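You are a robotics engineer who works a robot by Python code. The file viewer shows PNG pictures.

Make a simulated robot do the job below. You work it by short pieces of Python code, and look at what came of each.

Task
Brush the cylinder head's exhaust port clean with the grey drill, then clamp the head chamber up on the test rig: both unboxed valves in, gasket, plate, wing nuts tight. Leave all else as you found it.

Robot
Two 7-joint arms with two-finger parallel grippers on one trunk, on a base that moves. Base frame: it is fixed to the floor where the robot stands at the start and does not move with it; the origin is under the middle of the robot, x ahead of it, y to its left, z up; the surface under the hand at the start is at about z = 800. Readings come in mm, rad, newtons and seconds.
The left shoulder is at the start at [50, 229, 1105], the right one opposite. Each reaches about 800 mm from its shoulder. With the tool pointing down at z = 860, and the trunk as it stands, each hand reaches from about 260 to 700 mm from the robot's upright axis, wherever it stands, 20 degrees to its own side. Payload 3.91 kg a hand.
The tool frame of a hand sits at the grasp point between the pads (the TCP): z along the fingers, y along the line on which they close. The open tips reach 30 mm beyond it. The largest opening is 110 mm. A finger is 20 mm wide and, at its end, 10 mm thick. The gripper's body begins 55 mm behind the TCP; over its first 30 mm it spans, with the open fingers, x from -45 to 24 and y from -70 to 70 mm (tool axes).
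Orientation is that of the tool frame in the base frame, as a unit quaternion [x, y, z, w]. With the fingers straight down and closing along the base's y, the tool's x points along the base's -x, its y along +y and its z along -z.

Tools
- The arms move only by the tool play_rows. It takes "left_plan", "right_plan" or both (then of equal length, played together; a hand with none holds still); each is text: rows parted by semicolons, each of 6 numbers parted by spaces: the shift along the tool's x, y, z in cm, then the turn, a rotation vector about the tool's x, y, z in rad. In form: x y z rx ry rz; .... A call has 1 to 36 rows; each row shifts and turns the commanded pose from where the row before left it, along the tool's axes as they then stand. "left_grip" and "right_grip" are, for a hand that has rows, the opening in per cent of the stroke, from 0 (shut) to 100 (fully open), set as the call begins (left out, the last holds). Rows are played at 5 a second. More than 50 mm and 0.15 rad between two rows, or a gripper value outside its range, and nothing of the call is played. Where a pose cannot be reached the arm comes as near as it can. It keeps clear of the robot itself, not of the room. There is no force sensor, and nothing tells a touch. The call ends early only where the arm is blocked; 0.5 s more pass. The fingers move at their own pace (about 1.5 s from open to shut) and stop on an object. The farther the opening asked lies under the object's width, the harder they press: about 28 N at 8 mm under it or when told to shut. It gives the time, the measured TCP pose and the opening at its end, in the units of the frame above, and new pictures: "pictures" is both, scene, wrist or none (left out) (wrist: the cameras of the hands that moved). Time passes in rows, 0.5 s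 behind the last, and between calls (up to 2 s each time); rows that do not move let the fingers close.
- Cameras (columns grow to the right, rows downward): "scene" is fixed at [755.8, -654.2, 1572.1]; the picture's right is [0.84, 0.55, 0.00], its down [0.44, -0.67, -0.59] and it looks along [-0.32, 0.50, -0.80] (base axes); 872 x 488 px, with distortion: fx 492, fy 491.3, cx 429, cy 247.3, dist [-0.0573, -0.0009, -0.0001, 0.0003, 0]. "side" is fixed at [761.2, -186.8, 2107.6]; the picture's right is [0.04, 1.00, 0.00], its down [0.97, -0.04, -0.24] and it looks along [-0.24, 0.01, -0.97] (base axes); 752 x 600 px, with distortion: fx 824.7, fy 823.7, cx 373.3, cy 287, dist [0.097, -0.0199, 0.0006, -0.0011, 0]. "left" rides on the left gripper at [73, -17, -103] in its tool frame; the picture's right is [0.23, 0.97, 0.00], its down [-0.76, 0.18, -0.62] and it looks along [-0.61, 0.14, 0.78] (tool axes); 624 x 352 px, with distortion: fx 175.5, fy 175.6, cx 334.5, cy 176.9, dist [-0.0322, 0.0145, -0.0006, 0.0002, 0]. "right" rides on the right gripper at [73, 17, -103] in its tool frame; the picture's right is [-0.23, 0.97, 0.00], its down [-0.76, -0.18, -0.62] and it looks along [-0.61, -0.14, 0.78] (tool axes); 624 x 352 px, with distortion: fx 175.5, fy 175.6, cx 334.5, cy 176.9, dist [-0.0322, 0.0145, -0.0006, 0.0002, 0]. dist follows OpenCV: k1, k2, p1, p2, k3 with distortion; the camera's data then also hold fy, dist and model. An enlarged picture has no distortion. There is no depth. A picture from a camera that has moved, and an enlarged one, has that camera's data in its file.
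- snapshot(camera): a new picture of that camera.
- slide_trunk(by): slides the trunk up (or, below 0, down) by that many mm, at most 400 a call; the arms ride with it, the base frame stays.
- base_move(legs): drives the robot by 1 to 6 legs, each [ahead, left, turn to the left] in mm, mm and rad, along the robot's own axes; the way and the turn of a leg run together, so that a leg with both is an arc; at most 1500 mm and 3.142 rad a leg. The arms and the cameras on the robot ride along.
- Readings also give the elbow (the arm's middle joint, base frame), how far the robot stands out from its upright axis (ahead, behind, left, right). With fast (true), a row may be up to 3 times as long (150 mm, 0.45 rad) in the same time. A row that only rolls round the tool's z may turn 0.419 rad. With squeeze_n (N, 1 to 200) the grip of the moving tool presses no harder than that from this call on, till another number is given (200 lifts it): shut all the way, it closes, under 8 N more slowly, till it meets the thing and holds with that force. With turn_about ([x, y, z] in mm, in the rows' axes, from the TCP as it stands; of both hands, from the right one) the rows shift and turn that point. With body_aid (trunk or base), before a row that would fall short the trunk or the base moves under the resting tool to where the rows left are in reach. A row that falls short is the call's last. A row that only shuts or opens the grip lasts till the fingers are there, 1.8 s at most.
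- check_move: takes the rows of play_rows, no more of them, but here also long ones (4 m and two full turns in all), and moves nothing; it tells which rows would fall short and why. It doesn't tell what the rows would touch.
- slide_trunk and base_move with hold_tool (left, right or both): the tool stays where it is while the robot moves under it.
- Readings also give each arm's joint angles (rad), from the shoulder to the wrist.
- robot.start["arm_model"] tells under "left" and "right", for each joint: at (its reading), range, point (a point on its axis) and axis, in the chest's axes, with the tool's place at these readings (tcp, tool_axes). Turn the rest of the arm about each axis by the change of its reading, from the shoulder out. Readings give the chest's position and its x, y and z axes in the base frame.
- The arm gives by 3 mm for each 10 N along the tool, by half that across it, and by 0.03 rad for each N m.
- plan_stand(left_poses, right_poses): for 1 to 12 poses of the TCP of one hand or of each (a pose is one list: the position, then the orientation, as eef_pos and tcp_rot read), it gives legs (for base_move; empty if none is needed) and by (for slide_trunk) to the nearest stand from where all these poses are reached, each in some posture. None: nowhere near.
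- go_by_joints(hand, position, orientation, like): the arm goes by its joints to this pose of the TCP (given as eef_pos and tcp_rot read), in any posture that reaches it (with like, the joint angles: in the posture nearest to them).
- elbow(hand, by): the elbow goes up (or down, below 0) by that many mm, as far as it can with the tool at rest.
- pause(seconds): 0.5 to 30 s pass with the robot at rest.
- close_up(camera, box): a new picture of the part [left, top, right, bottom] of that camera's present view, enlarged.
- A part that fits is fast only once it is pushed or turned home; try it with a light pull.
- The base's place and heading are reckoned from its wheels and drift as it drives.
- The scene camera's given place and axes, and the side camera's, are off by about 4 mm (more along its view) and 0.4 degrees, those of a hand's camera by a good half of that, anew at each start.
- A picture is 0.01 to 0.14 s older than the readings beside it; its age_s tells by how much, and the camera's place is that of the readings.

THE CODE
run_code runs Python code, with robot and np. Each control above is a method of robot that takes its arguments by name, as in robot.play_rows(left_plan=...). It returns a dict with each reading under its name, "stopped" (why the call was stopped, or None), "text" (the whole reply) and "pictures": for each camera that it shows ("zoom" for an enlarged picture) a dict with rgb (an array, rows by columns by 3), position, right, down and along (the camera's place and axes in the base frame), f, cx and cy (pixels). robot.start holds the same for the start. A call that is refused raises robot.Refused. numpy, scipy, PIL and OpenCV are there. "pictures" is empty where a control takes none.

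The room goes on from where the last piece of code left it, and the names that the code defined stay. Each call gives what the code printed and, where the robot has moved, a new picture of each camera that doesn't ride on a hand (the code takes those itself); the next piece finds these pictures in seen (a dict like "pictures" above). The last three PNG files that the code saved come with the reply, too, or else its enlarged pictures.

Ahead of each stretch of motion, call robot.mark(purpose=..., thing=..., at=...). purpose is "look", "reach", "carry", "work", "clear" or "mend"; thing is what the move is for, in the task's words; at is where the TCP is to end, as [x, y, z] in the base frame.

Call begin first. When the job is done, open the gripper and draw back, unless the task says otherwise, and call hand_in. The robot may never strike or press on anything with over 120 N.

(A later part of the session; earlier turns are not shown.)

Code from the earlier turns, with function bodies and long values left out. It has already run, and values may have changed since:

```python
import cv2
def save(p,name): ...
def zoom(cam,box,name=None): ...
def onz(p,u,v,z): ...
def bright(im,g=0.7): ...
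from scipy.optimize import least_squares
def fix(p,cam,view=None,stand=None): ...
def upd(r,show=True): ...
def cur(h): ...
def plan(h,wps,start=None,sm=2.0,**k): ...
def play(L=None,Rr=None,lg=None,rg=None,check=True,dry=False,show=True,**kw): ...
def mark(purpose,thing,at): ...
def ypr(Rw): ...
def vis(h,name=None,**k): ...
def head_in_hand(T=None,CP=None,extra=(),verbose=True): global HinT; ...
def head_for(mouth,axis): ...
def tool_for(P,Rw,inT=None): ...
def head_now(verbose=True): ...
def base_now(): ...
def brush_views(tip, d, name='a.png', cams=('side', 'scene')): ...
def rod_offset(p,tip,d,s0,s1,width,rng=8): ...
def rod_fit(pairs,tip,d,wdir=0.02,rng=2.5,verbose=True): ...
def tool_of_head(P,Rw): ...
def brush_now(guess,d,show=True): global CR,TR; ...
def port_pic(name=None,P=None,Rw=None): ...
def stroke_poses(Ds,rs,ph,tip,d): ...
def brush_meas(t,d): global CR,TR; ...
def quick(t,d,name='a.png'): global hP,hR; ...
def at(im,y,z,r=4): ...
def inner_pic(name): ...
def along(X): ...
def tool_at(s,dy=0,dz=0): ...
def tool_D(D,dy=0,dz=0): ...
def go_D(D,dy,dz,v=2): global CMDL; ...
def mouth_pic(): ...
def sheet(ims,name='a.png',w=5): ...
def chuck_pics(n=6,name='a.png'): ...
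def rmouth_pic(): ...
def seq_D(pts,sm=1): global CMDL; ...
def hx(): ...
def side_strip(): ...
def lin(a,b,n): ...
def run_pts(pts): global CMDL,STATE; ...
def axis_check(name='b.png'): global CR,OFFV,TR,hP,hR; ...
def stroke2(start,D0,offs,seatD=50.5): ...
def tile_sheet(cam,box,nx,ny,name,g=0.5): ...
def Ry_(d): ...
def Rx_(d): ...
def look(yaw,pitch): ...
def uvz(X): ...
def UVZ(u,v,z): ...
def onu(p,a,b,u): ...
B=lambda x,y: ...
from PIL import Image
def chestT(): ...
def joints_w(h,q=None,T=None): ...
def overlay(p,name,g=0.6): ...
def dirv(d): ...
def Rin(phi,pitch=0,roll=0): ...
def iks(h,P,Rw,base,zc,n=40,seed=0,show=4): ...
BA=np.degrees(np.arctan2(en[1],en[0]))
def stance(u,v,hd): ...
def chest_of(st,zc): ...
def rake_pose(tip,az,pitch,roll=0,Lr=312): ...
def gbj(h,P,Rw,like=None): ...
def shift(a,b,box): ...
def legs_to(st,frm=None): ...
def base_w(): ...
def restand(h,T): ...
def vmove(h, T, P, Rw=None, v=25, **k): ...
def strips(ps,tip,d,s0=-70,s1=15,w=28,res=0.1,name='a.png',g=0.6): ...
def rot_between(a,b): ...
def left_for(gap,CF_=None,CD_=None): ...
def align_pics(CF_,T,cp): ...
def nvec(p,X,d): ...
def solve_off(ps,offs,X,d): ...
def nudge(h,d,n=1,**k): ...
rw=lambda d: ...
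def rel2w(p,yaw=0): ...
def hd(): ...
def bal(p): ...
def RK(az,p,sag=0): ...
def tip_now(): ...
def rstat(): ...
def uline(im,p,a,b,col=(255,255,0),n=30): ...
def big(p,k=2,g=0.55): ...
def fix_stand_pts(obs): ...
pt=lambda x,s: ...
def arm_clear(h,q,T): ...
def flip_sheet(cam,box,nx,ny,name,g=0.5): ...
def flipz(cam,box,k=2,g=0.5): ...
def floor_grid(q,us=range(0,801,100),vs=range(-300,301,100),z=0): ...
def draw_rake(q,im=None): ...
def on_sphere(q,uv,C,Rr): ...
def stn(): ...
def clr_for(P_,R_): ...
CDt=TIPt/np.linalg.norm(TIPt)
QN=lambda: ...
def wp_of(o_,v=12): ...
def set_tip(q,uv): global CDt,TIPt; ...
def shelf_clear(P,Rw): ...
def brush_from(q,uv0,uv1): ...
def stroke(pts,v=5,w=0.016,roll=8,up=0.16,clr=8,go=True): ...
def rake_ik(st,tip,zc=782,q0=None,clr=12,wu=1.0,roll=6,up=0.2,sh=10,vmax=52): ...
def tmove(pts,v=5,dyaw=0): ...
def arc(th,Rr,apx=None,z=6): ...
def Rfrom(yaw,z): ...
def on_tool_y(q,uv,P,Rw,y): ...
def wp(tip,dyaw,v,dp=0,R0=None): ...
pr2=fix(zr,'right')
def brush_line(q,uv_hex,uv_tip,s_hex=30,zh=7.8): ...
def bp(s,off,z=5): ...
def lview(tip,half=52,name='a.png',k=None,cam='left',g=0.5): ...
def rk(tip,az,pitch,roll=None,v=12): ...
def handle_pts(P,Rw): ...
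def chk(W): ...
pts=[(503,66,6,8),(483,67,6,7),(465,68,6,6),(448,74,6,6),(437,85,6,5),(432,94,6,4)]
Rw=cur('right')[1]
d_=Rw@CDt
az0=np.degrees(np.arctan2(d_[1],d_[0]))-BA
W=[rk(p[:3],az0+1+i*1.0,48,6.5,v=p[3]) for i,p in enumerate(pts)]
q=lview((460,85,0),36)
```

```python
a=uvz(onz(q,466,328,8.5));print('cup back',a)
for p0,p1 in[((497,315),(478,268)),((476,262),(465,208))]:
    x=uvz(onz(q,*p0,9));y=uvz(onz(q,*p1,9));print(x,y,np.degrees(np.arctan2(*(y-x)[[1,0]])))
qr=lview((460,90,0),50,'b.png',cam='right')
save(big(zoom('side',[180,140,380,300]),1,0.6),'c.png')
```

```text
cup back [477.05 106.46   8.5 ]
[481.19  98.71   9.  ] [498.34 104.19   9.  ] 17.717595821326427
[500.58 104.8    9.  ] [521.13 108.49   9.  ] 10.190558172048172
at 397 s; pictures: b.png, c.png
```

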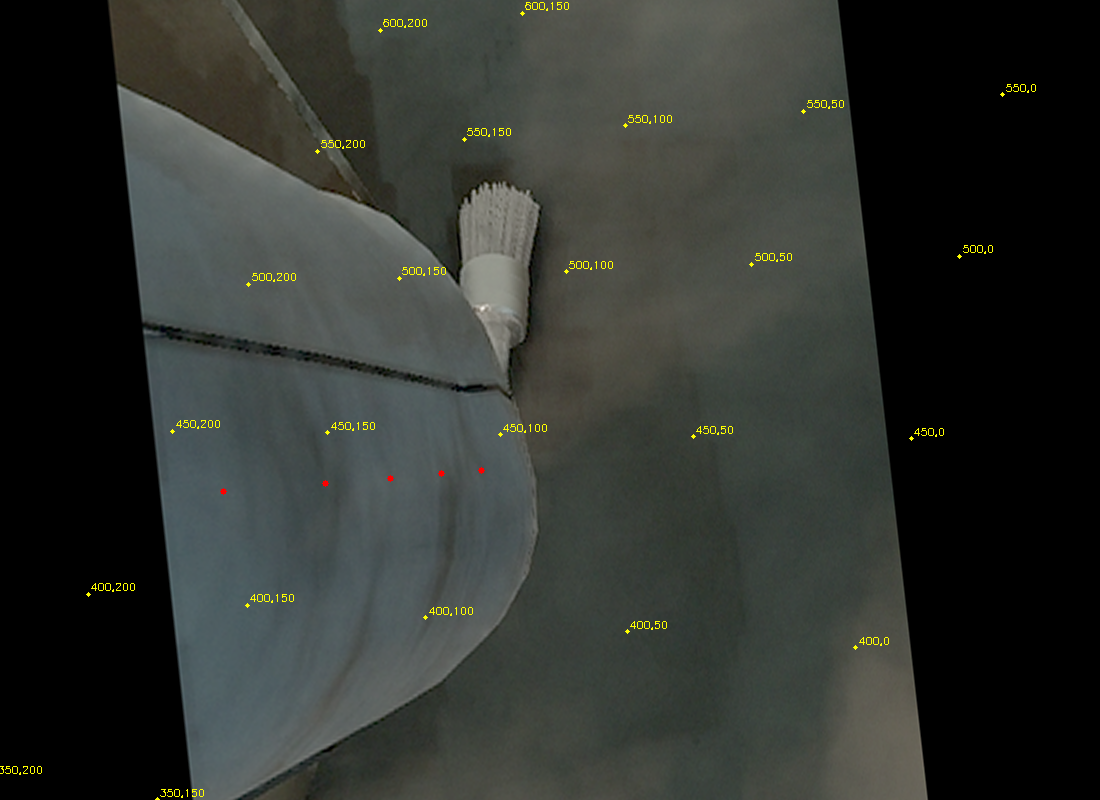

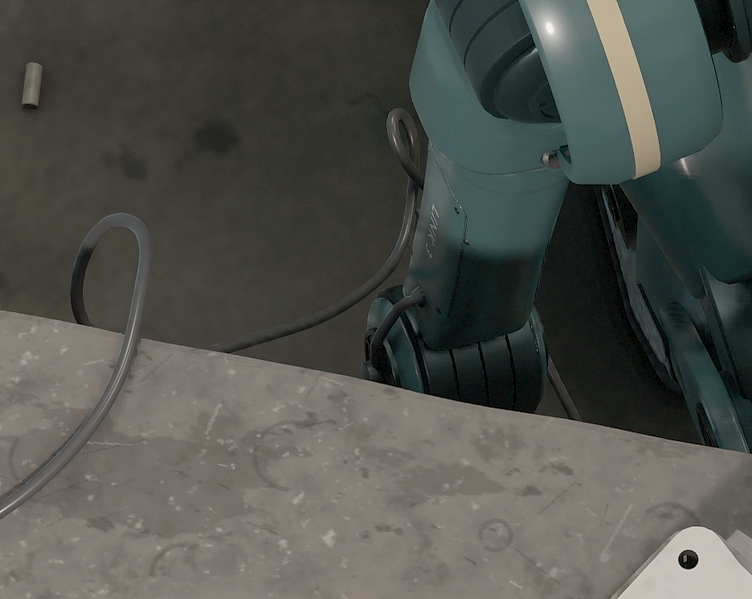

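```python
W=[rk((435,104,6),37,48,6.5,v=4),rk((435,113,6),37,48,6.5,v=4),rk((440,98,12),36,48,6.5,v=8),rk((490,80,34),33,48,6.5,v=16),rk((535,85,30),30,48,6.5,v=14)];chk(W)
PL,RL=cur('left')
mark('mend','fallen brush, rake it out',W[-1][0])
r=play(None,plan('right',W,w=0.03,sm=1.0));rstat()
q=lview((480,95,0),36)
```

```text
TCP [259. -22. 247.] handle [165. 113. 280.] [138. 159. 286.] shelf 116 q [ 0.18  0.54 -0.47  1.11  0.39 -0.39 -1.13] 0.0 [129. 107.  86.]
TCP [259. -13. 247.] handle [165. 122. 280.] [138. 168. 286.] shelf 120 q [ 0.19  0.52 -0.46  1.11  0.37 -0.4  -1.13] 0.0 [129. 107.  87.]
TCP [262. -25. 253.] handle [170. 112. 286.] [144. 158. 292.] shelf 121 q [ 0.16  0.52 -0.41  1.14  0.38 -0.42 -1.16] 0.0 [129. 109.  90.]
TCP [306. -34. 275.] handle [221. 108. 308.] [198. 155. 314.] shelf 136 q [ 0.27  0.57 -0.45  1.06  0.47 -0.45 -1.17] 0.0 [129. 100.  68.]
TCP [345. -19. 271.] handle [268. 127. 304.] [247. 175. 310.] shelf 141 q [ 0.44  0.47 -0.44  0.8   0.52 -0.41 -1.28] 0.0 [129.  93.  52.]
t 400.3 stopped: None
  left [ 519.16 -119.86  451.8 ] yaw -22.6 z [ 37.93 -65.81 -65.05] w 100.2 q [ 1.53 -0.24 -2.33  1.27 -0.19 -0.03  2.87]
  right [ 732.34 -226.49  271.3 ] yaw 94.8 z [ 65.34  16.53 -73.87] w 62.6 q [ 0.41  0.29  0.03  0.79  0.45 -0.5  -1.7 ]
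tip [535.5  88.5  29.6] az 30.7 pitch 48.1 roll 7.0 TCP [347. -17. 271.] S [-190. -166.  797.] E [ -28. -165.  532.] W [233. -77. 412.] clear [128. 101.  72.  99. 106.]
at 400 s; pictures: scene, side, a.png
```

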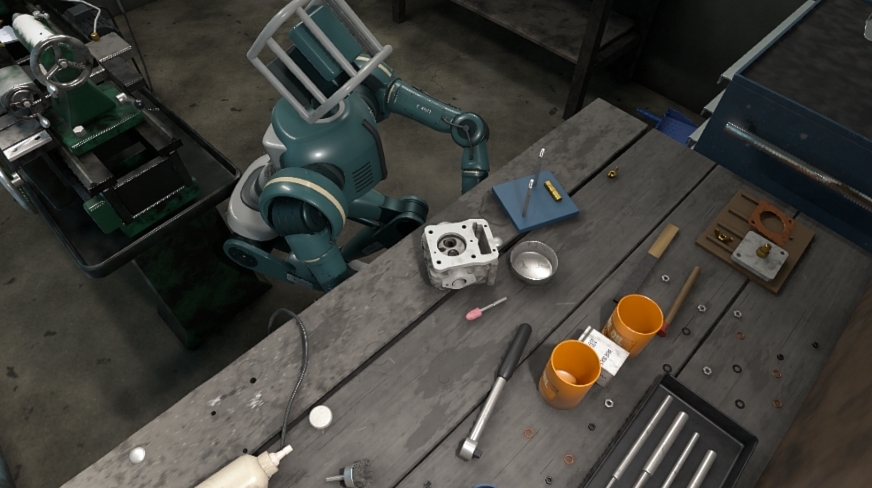

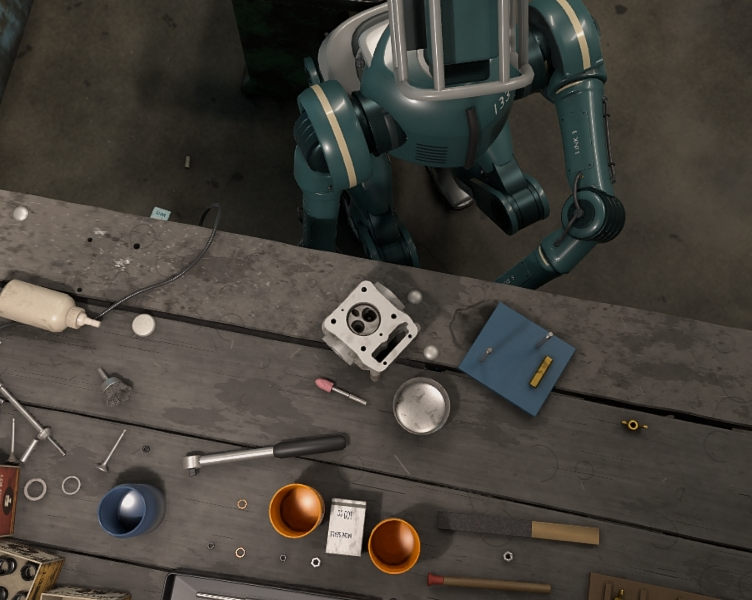

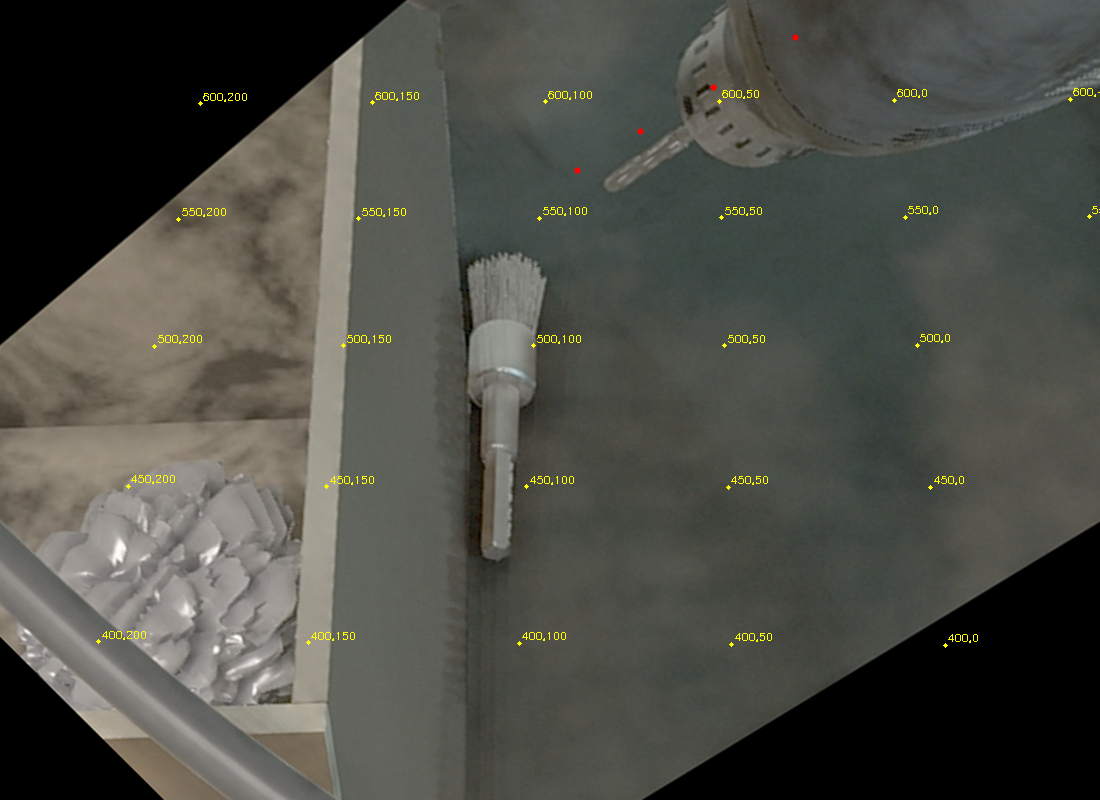

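```python
print('hex end',uvz(onz(q,496,552,7)),'rim top',uvz(onz(q,507,256,20)),'cup back',uvz(onz(q,501,388,8.5)),'wall',uvz(onz(q,470,400,0)),uvz(onz(q,466,795,0)))
set_tip(q,(612,184));rstat()
W=[rk((534,104,22),32,48,7,v=8),rk((531,107,12),33,48,7,v=6)];chk(W)
mark('mend','fallen brush, rake it out',W[-1][0])
r=play(None,plan('right',W,w=0.03,sm=1.0));rstat()
q=lview((490,95,0),30)
```

```text
hex end [422.27 106.07   7.  ] rim top [512.79 106.55  20.  ] cup back [475.97 107.06   8.5 ] wall [480.   115.58  -0.  ] [356.12 110.26   0.  ]
tip [534.87  79.47  25.37] in tool [  0.53   9.96 323.85]
tip [534.9  79.5  25.4] az 28.6 pitch 49.3 roll 7.0 TCP [347. -17. 271.] S [-190. -166.  797.] E [ -28. -165.  532.] W [233. -77. 412.] clear [128. 101.  72.  99. 106.]
TCP [348.  -6. 263.] handle [264. 136. 294.] [241. 183. 299.] shelf 135 q [ 0.55  0.51 -0.75  0.68  0.77 -0.26 -1.3 ] 0.0 [128.  84.  30.]
TCP [347.  -7. 253.] handle [260. 134. 284.] [236. 181. 289.] shelf 126 q [ 0.59  0.5  -0.87  0.59  0.96 -0.2  -1.43] 0.0 [128.  81.  25.]
t 402.0 stopped: None
  left [ 519.16 -119.66  451.8 ] yaw -22.6 z [ 37.93 -65.81 -65.05] w 100.2 q [ 1.52 -0.24 -2.33  1.26 -0.19 -0.03  2.87]
  right [ 734.31 -216.39  254.1 ] yaw 98.6 z [ 65.7   22.55 -71.94] w 62.6 q [ 0.48  0.3  -0.04  0.6   0.74 -0.38 -1.99]
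tip [531.7 108.6  14.2] az 33.4 pitch 47.6 roll 7.4 TCP [347.  -7. 254.] S [-191. -167.  798.] E [ -13. -157.  543.] W [233. -77. 390.] clear [129.  97.  59.  85.  92.]
at 402 s; pictures: scene, side, a.png
```

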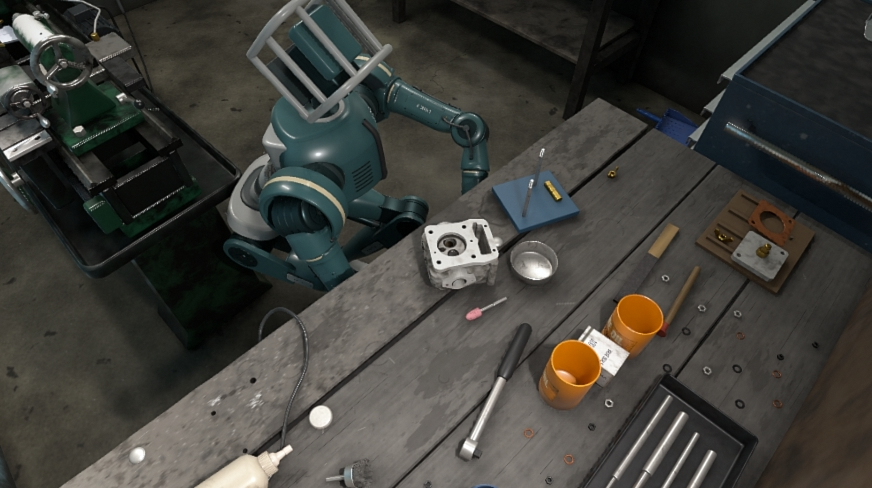

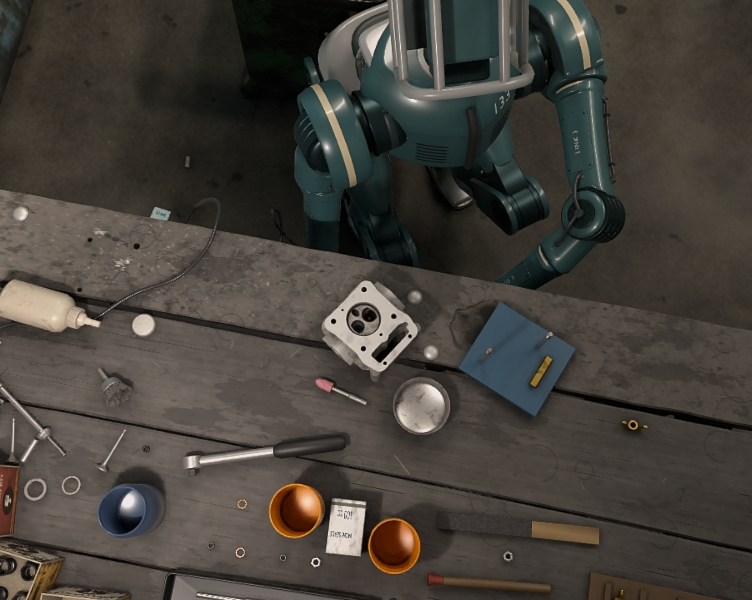

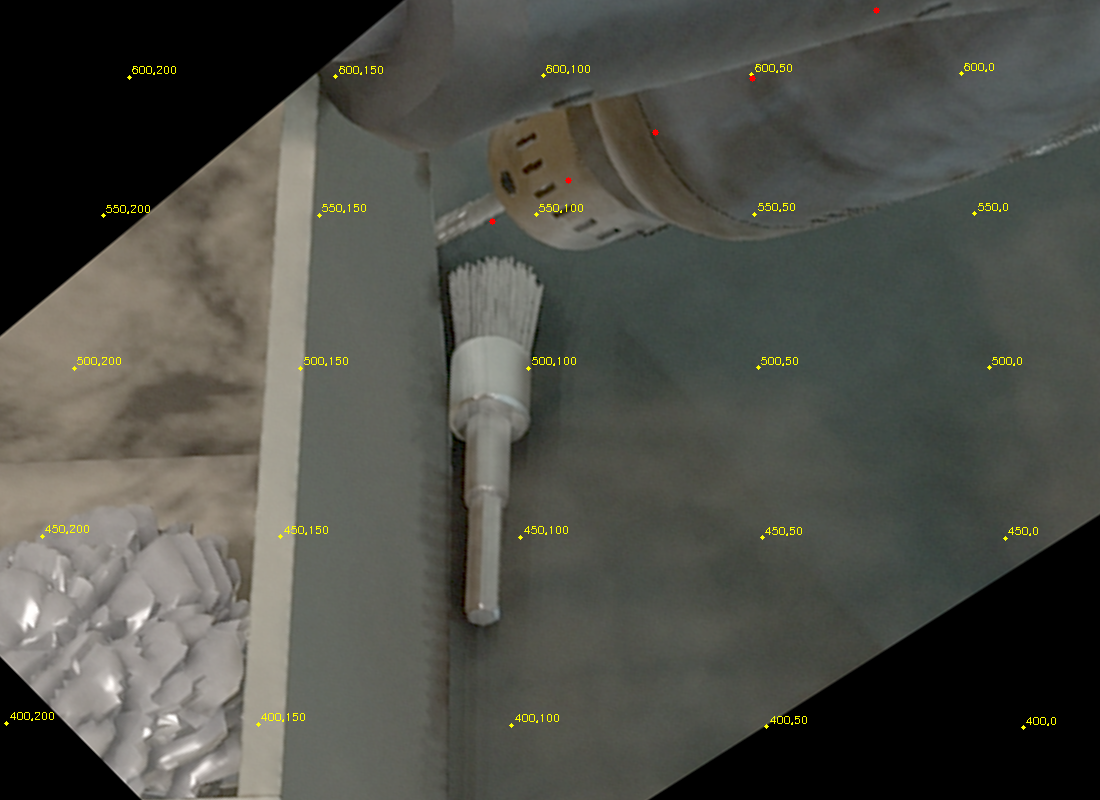

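```python
P,Rw=cur('right')
X=on_sphere(q,(505,199),P,276.);print('nose',uvz(X),Rw.T@(X-P))
q2=lview((560,110,0),85,'b.png')
qr=lview((490,100,0),70,'c.png',cam='right')
```

```text
nose [497.99 103.05  50.89] [-12.76   8.88 275.56]
at 404 s; pictures: b.png, c.png
```

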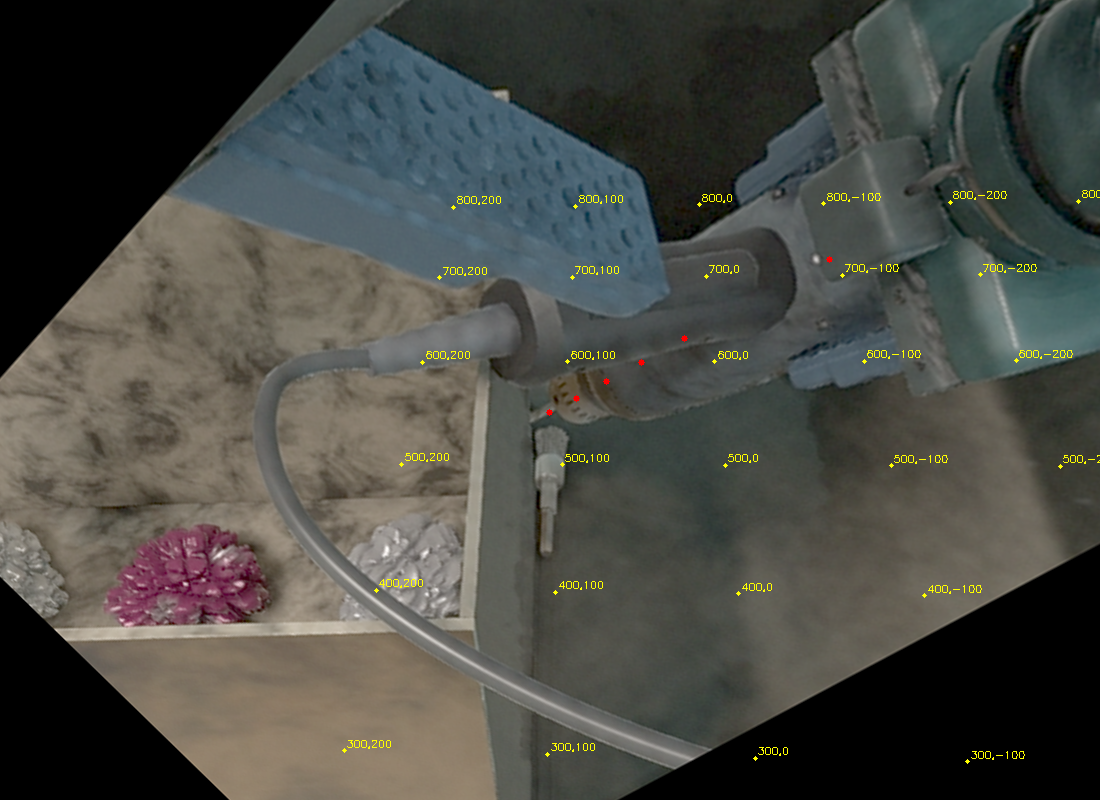

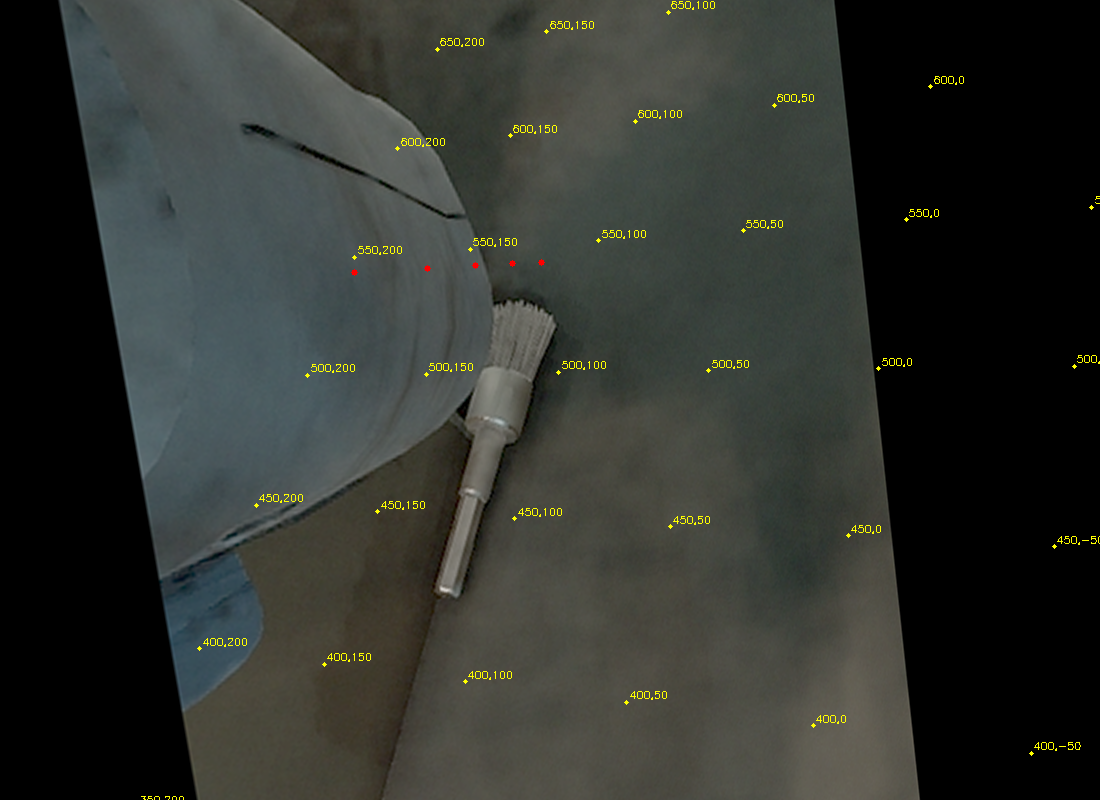

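```python
nz=Rw.T@(X-P);CDt=nz-[5,0,0];CDt/=np.linalg.norm(CDt);TIPt=np.array([5,0,0])+CDt*324;rstat()
def vw(u): return 115.8-0.04*(480-u)
W=[rk((528,106.5,11),36,48,8.5,v=5),rk((515,106.5,10),37,48,8.5,v=5)];chk(W)
mark('mend','fallen brush, rake it out',W[-1][0])
r=play(None,plan('right',W,w=0.03,sm=1.0));rstat()
q=lview((490,95,0),30)
```

```text
tip [523.7 122.8  15.9] az 37.6 pitch 47.2 roll 7.4 TCP [347.  -7. 254.] S [-191. -167.  798.] E [ -13. -157.  543.] W [233. -77. 390.] clear [129.  97.  59.  85.  92.]
TCP [351. -16. 252.] handle [266. 124. 292.] [243. 170. 300.] shelf 121 q [ 0.6   0.5  -0.88  0.56  1.01 -0.19 -1.43] 0.0 [129.  81.  23.]
TCP [340. -19. 251.] handle [253. 119. 291.] [229. 165. 299.] shelf 118 q [ 0.52  0.51 -0.74  0.65  0.88 -0.24 -1.41] 0.0 [129.  86.  34.]
t 406.0 stopped: None
  left [ 519.26 -119.66  451.7 ] yaw -22.6 z [ 37.93 -65.81 -65.05] w 100.2 q [ 1.52 -0.24 -2.33  1.26 -0.19 -0.03  2.87]
  right [ 723.74 -226.63  251.6 ] yaw 97.3 z [ 64.8   20.63 -73.32] w 62.3 q [ 0.42  0.3  -0.02  0.68  0.65 -0.41 -1.9 ]
tip [514.4 104.1   9.1] az 36.5 pitch 48.3 roll 7.6 TCP [339. -19. 252.] S [-191. -167.  798.] E [ -24. -167.  536.] W [227. -87. 390.] clear [129. 100.  68.  94. 101.]
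at 406 s; pictures: scene, side, a.png
```

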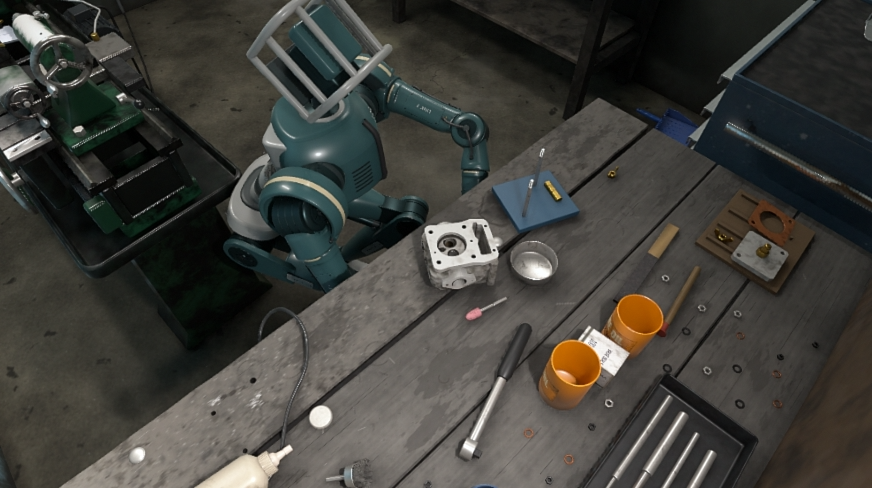

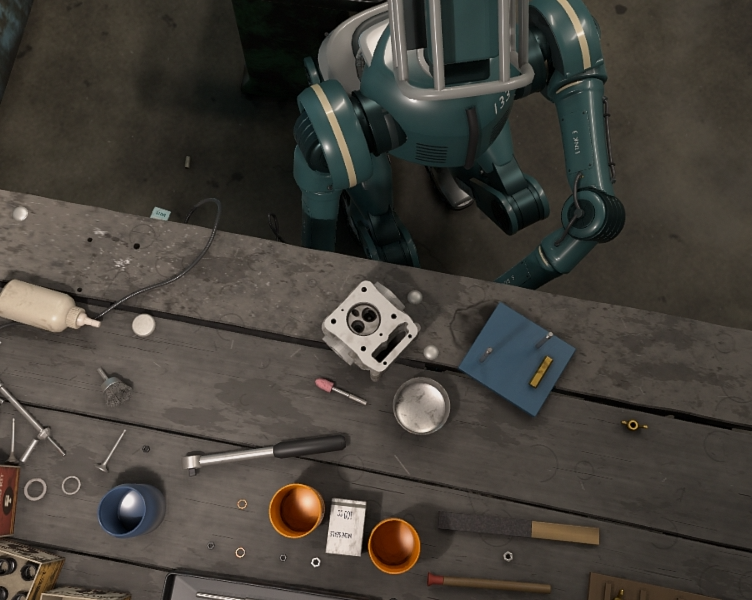

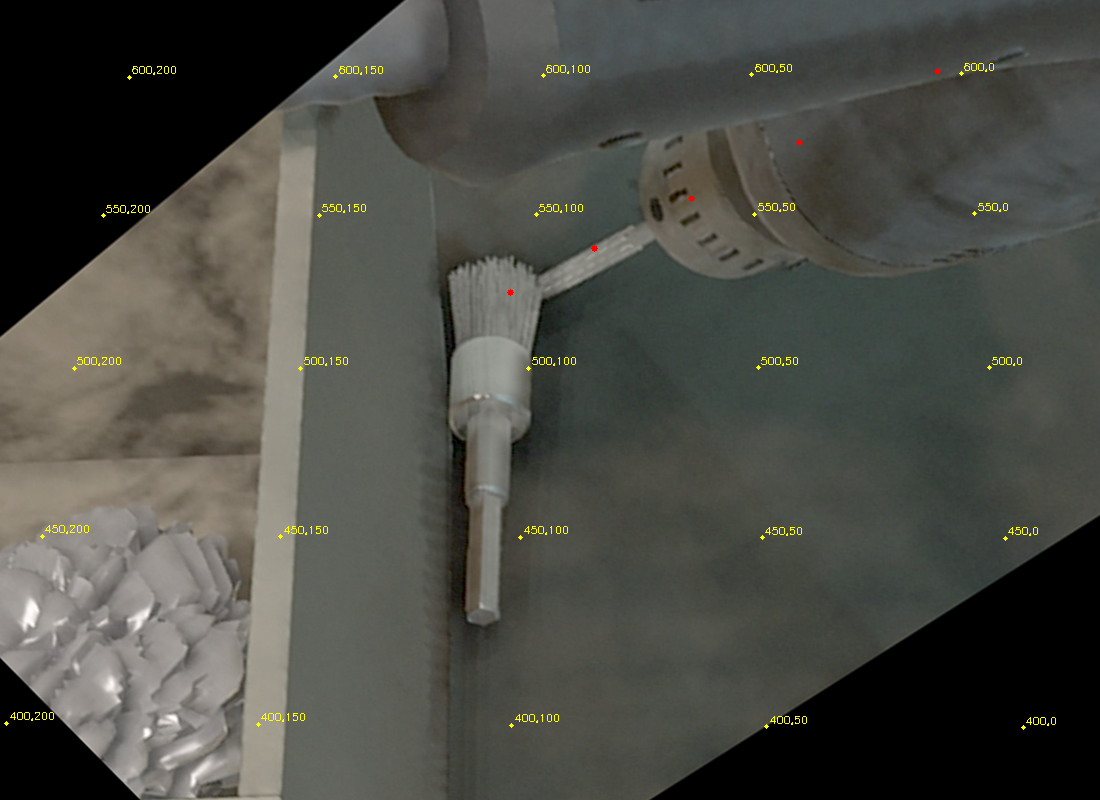

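```python
P,Rw=cur('right')
for dd in(276,281,286):
    X=on_sphere(q,(653,229),P,dd);print('nose',uvz(X),Rw.T@(X-P))
pr3=fix(robot.snapshot(camera='right')['pictures']['right'],'right')
Image.fromarray(np.vstack([big(pr2,3,0.5)['rgb'][150:600,500:1500],big(pr3,3,0.5)['rgb'][150:600,500:1500]])).save('c.png')
q2=lview((640,-60,0),70,'b.png')
```

```text
nose [496.18  72.5   44.09] [  1.87   7.51 275.89]
nose [500.17  72.55  40.49] [  3.82   7.17 280.88]
nose [504.14  72.6   36.89] [  5.77   6.82 285.86]
at 406 s; pictures: c.png, b.png
```

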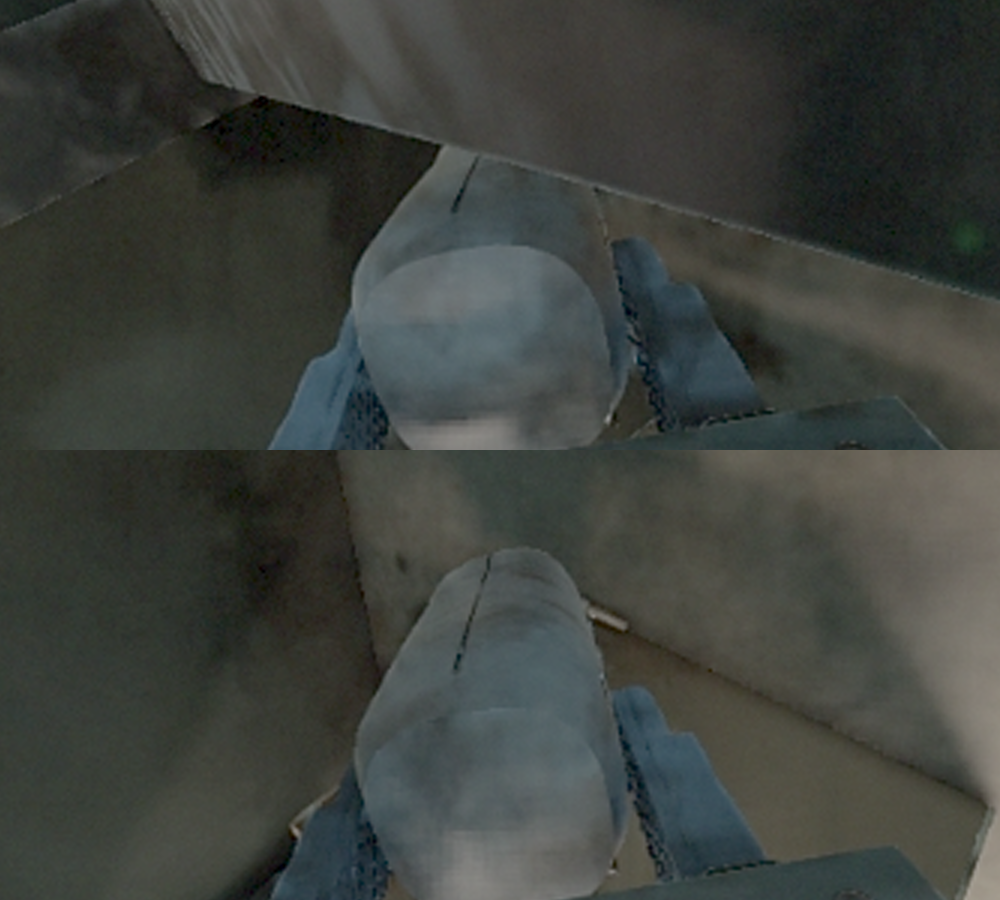

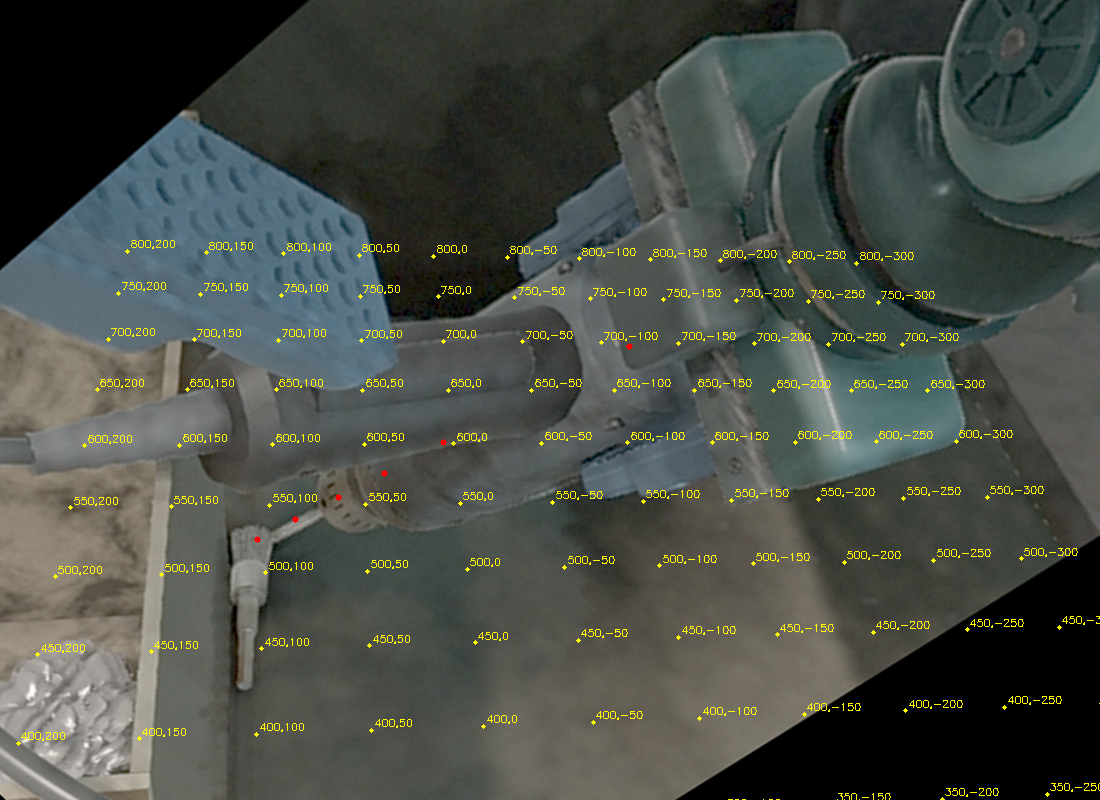

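```python
X=on_sphere(q,(653,229),P,249.);nz=Rw.T@(X-P);CDt=nz-[5,0,0];CDt/=np.linalg.norm(CDt);TIPt=np.array([5,0,0])+CDt*324;print(TIPt);rstat()
W=[rk((524,104,9),37.5,48,10,v=5),rk((524,109,9),38.5,48,10.5,v=5),rk((495,109,9),42,48,10,v=8),rk((460,109,9),46,48,9,v=10)];chk(W)
mark('mend','fallen brush, rake it out',W[-1][0])
r=play(None,plan('right',W,w=0.03,sm=1.0));rstat()
q=lview((440,95,0),36)
qr=lview((420,100,0),60,'c.png',cam='right')
```

```text
[-12.93  12.21 323.27]
tip [514.4 101.1   7.5] az 35.8 pitch 48.8 roll 7.6 TCP [339. -19. 252.] S [-191. -167.  798.] E [ -24. -167.  536.] W [227. -87. 390.] clear [129. 100.  68.  94. 101.]
TCP [350. -23. 250.] handle [264. 115. 292.] [240. 161. 301.] shelf 114 q [ 0.6   0.52 -0.92  0.54  1.31 -0.17 -1.69] 0.0 [129.  81.  21.]
TCP [352. -21. 250.] handle [265. 116. 293.] [240. 162. 302.] shelf 114 q [ 0.59  0.47 -0.75  0.5   1.37 -0.22 -1.9 ] 0.0 [129.  83.  26.]
TCP [331. -32. 250.] handle [235. 100. 292.] [207. 144. 301.] shelf 110 q [ 0.48  0.55 -0.71  0.69  1.25 -0.24 -1.83] 0.0 [129.  87.  37.]
TCP [307. -43. 250.] handle [199.  80. 290.] [168. 122. 298.] shelf 103 q [ 0.38  0.63 -0.71  0.85  1.27 -0.25 -1.86] 0.0 [129.  91.  44.]
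t 408.9 stopped: None
  left [ 519.26 -119.66  451.8 ] yaw -22.6 z [ 37.93 -65.81 -65.05] w 100.2 q [ 1.52 -0.24 -2.33  1.26 -0.19 -0.03  2.87]
  right [ 687.4  -242.76  249.1 ] yaw 105.6 z [ 61.03  32.24 -72.36] w 62.3 q [ 0.27  0.4  -0.07  0.84  1.   -0.48 -2.2 ]
tip [461.2 108.9   8.3] az 45.9 pitch 47.9 roll 9.0 TCP [307. -43. 249.] S [-191. -167.  798.] E [ -45. -212.  527.] W [ 207. -130.  386.] clear [129. 107.  83. 109. 116.]
at 409 s; pictures: scene, side, a.png, c.png
```

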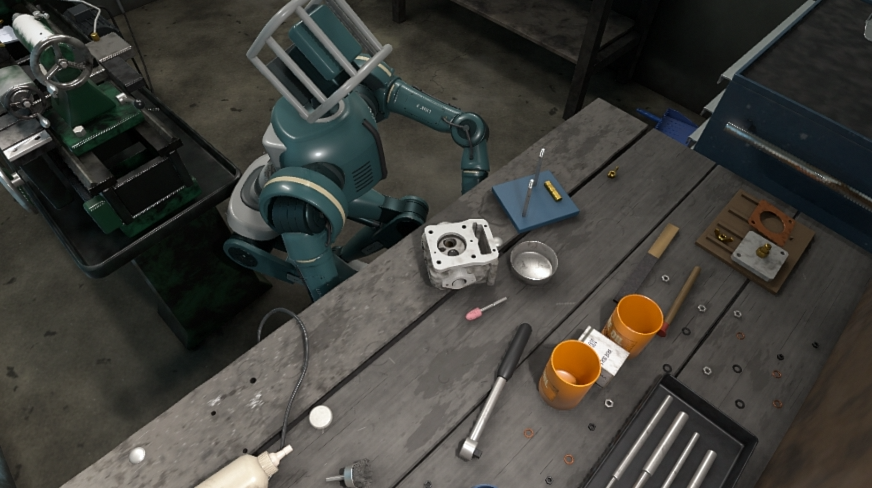

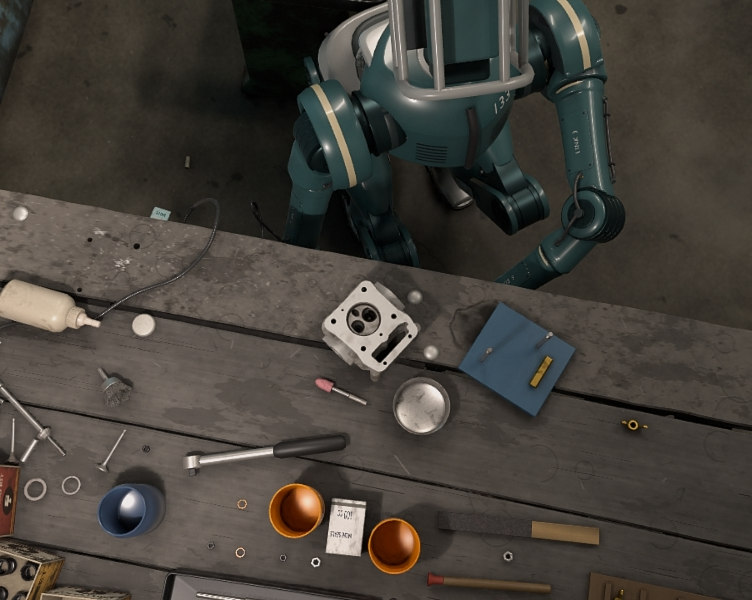

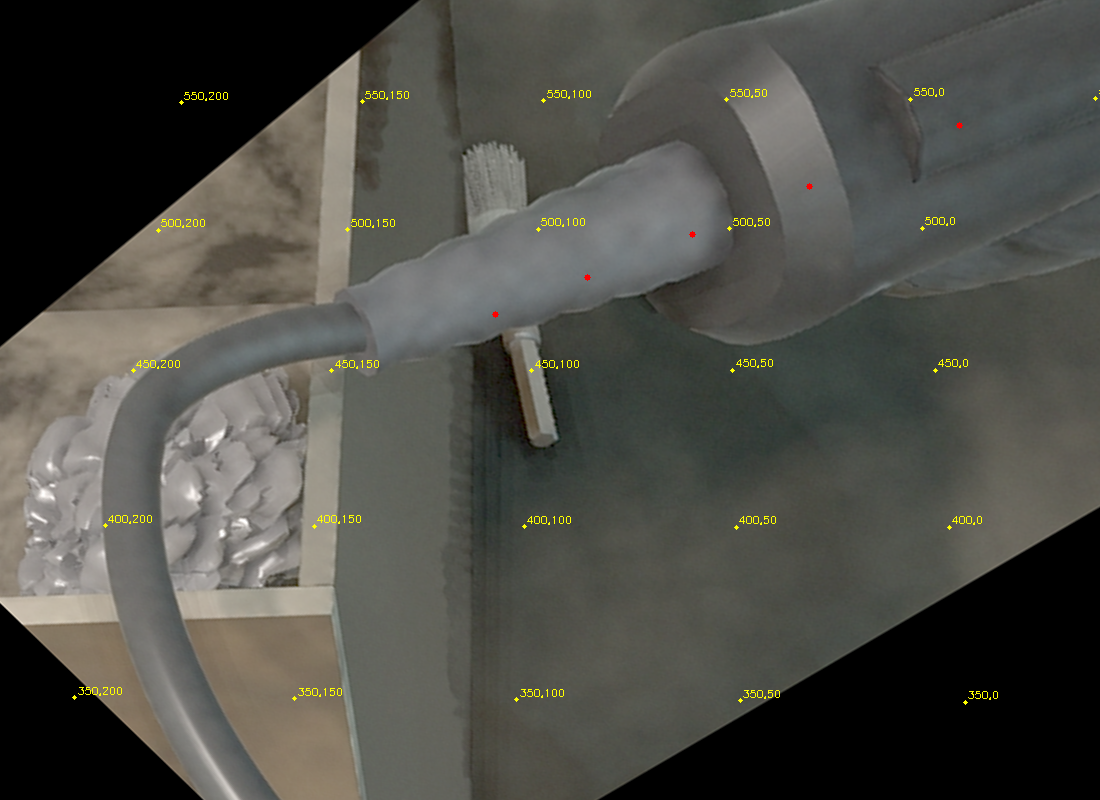

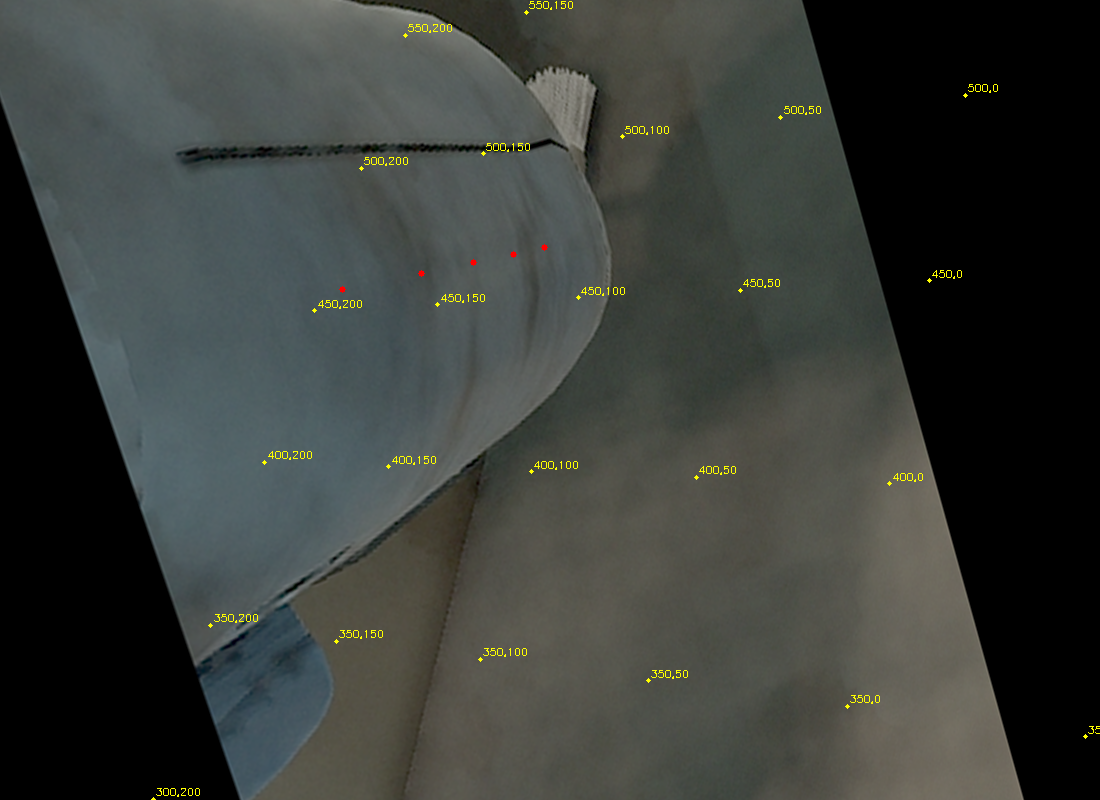

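```python
pr4=fix(robot.snapshot(camera='right')['pictures']['right'],'right')
def crop(p): return cv2.resize(bright(p['rgb'],0.5)[60:160,280:400],None,fx=5,fy=5,interpolation=cv2.INTER_CUBIC)
im=np.hstack([crop(pr3),crop(pr4)])
for y in range(0,500,50): cv2.line(im,(590,y),(610,y),(255,255,0),1)
Image.fromarray(im).save('c.png')
print('hex end',uvz(onz(q,543,438,7)),'hex/neck',uvz(onz(q,524,338,7.6)),'rim top',uvz(onz(q,493,145,20)))
```

```text
hex end [421.53  95.92   7.  ] hex/neck [453.82 101.61   7.6 ] rim top [510.58 111.16  20.  ]
at 409 s; pictures: c.png
```

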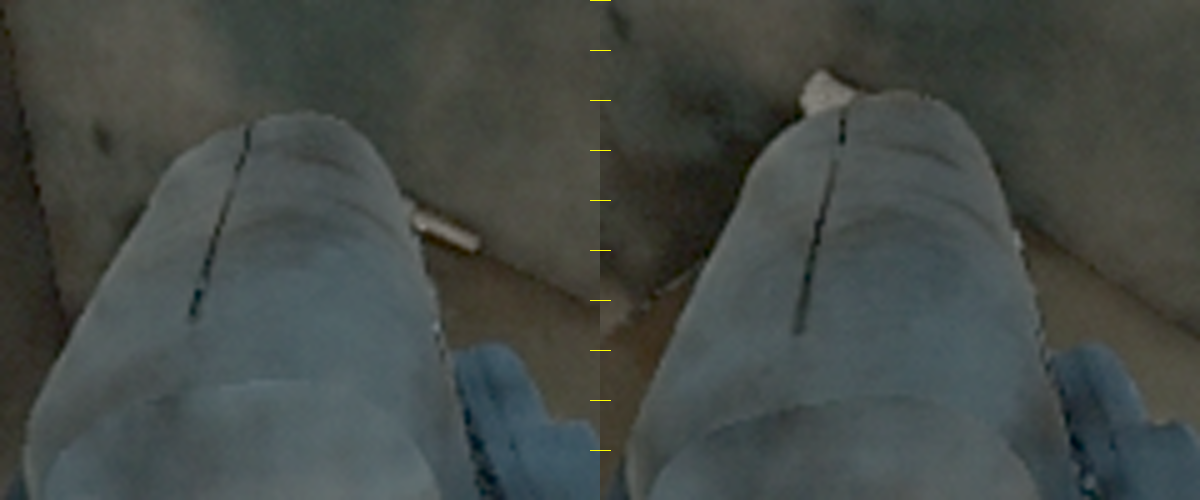

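```python
TIPt=np.array([7.,11,324]);CDt=TIPt-[5,0,0];CDt/=np.linalg.norm(CDt)
def own_roll(Rw):
    sx=np.cross([0,1,0],CDt);sx/=np.linalg.norm(sx);d=Rw@CDt;return -np.degrees(np.arcsin((Rw@sx)[2]/np.hypot(d[0],d[1])))
def rk(tip,az,pitch,roll=1,v=12):
    def f(x):
        Rw=Rin(*x);d=Rw@CDt
        return [np.degrees(np.arctan2(d[1],d[0]))-BA-az,-np.degrees(np.arcsin(d[2]))-pitch,own_roll(Rw)-roll]
    s=least_squares(f,[az+BA,pitch,0.]);Rw=Rin(*s.x);return (UVZ(*tip)-Rw@TIPt,Rw,v)
rstat();print(own_roll(cur('right')[1]))
W=[rk((468,82,9),42,51,5,v=7),rk((436,84,8),42,53,2,v=9),rk((435,96,7),42,54,1,v=5),rk((435,107,7),42,54,1,v=4),rk((442,92,12),41,54,1,v=8),rk((490,82,32),36,54,1,v=16),rk((532,98,28),33,54,1,v=14),rk((533,104,22),33,54,1,v=8)];chk(W)
mark('mend','fallen brush, rake it out',W[-1][0])
r=play(None,plan('right',W,w=0.035,sm=1.0));rstat()
q=lview((490,95,0),30)
```

```text
tip [473.5  93.2   6.4] az 40.7 pitch 48.3 roll 9.0 TCP [307. -43. 249.] S [-191. -167.  798.] E [ -45. -212.  527.] W [ 207. -130.  386.] clear [129. 107.  83. 109. 116.]
8.911321450615281
TCP [313. -51. 261.] handle [201.  72. 286.] [168. 114. 289.] shelf 106 q [ 0.41  0.67 -0.72  0.87  1.28 -0.32 -1.92] 0.0 [129.  88.  35.]
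TCP [288. -43. 267.] handle [171.  76. 286.] [136. 117. 288.] shelf 117 q [ 0.33  0.7  -0.69  1.04  0.97 -0.39 -1.65] 0.0 [129.  92.  42.]
TCP [290. -28. 269.] handle [171.  90. 287.] [136. 130. 288.] shelf 129 q [ 0.32  0.63 -0.56  1.03  0.89 -0.48 -1.71] 0.0 [129.  95.  53.]
TCP [290. -17. 269.] handle [171. 101. 287.] [136. 141. 288.] shelf 136 q [ 0.37  0.65 -0.69  1.02  0.88 -0.44 -1.61] 0.0 [129.  91.  43.]
TCP [295. -29. 274.] handle [178.  91. 292.] [144. 131. 293.] shelf 132 q [ 0.36  0.68 -0.68  1.04  0.9  -0.44 -1.6 ] 0.0 [129.  90.  40.]
TCP [333. -26. 294.] handle [227. 104. 312.] [197. 147. 313.] shelf 153 q [ 0.44  0.62 -0.59  0.95  0.85 -0.52 -1.59] 0.0 [129.  87.  34.]
TCP [370.  -2. 290.] handle [271. 133. 308.] [242. 178. 309.] shelf 168 q [ 0.67  0.52 -0.79  0.61  1.02 -0.43 -1.66] 0.0 [129.  77.   7.]
TCP [371.   4. 284.] handle [272. 139. 302.] [243. 184. 303.] shelf 168 q [ 0.68  0.46 -0.7   0.53  1.01 -0.43 -1.76] 0.0 [129.  78.  10.]
t 414.0 stopped: None
  left [ 519.16 -119.86  451.6 ] yaw -22.6 z [ 37.93 -65.81 -65.05] w 100.2 q [ 1.51 -0.24 -2.33  1.25 -0.2  -0.03  2.86]
  right [ 758.08 -209.8   285.4 ] yaw 108.8 z [ 57.37  21.77 -78.96] w 62.3 q [ 0.61  0.31 -0.08  0.53  0.63 -0.55 -2.01]
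tip [530.5 104.6  22.7] az 33.2 pitch 54.1 roll 1.6 TCP [369.   5. 285.] S [-189. -165.  803.] E [  17. -142.  571.] W [273. -60. 436.] clear [127.  85.  28.  54.  61.]
at 414 s; pictures: scene, side, a.png
```

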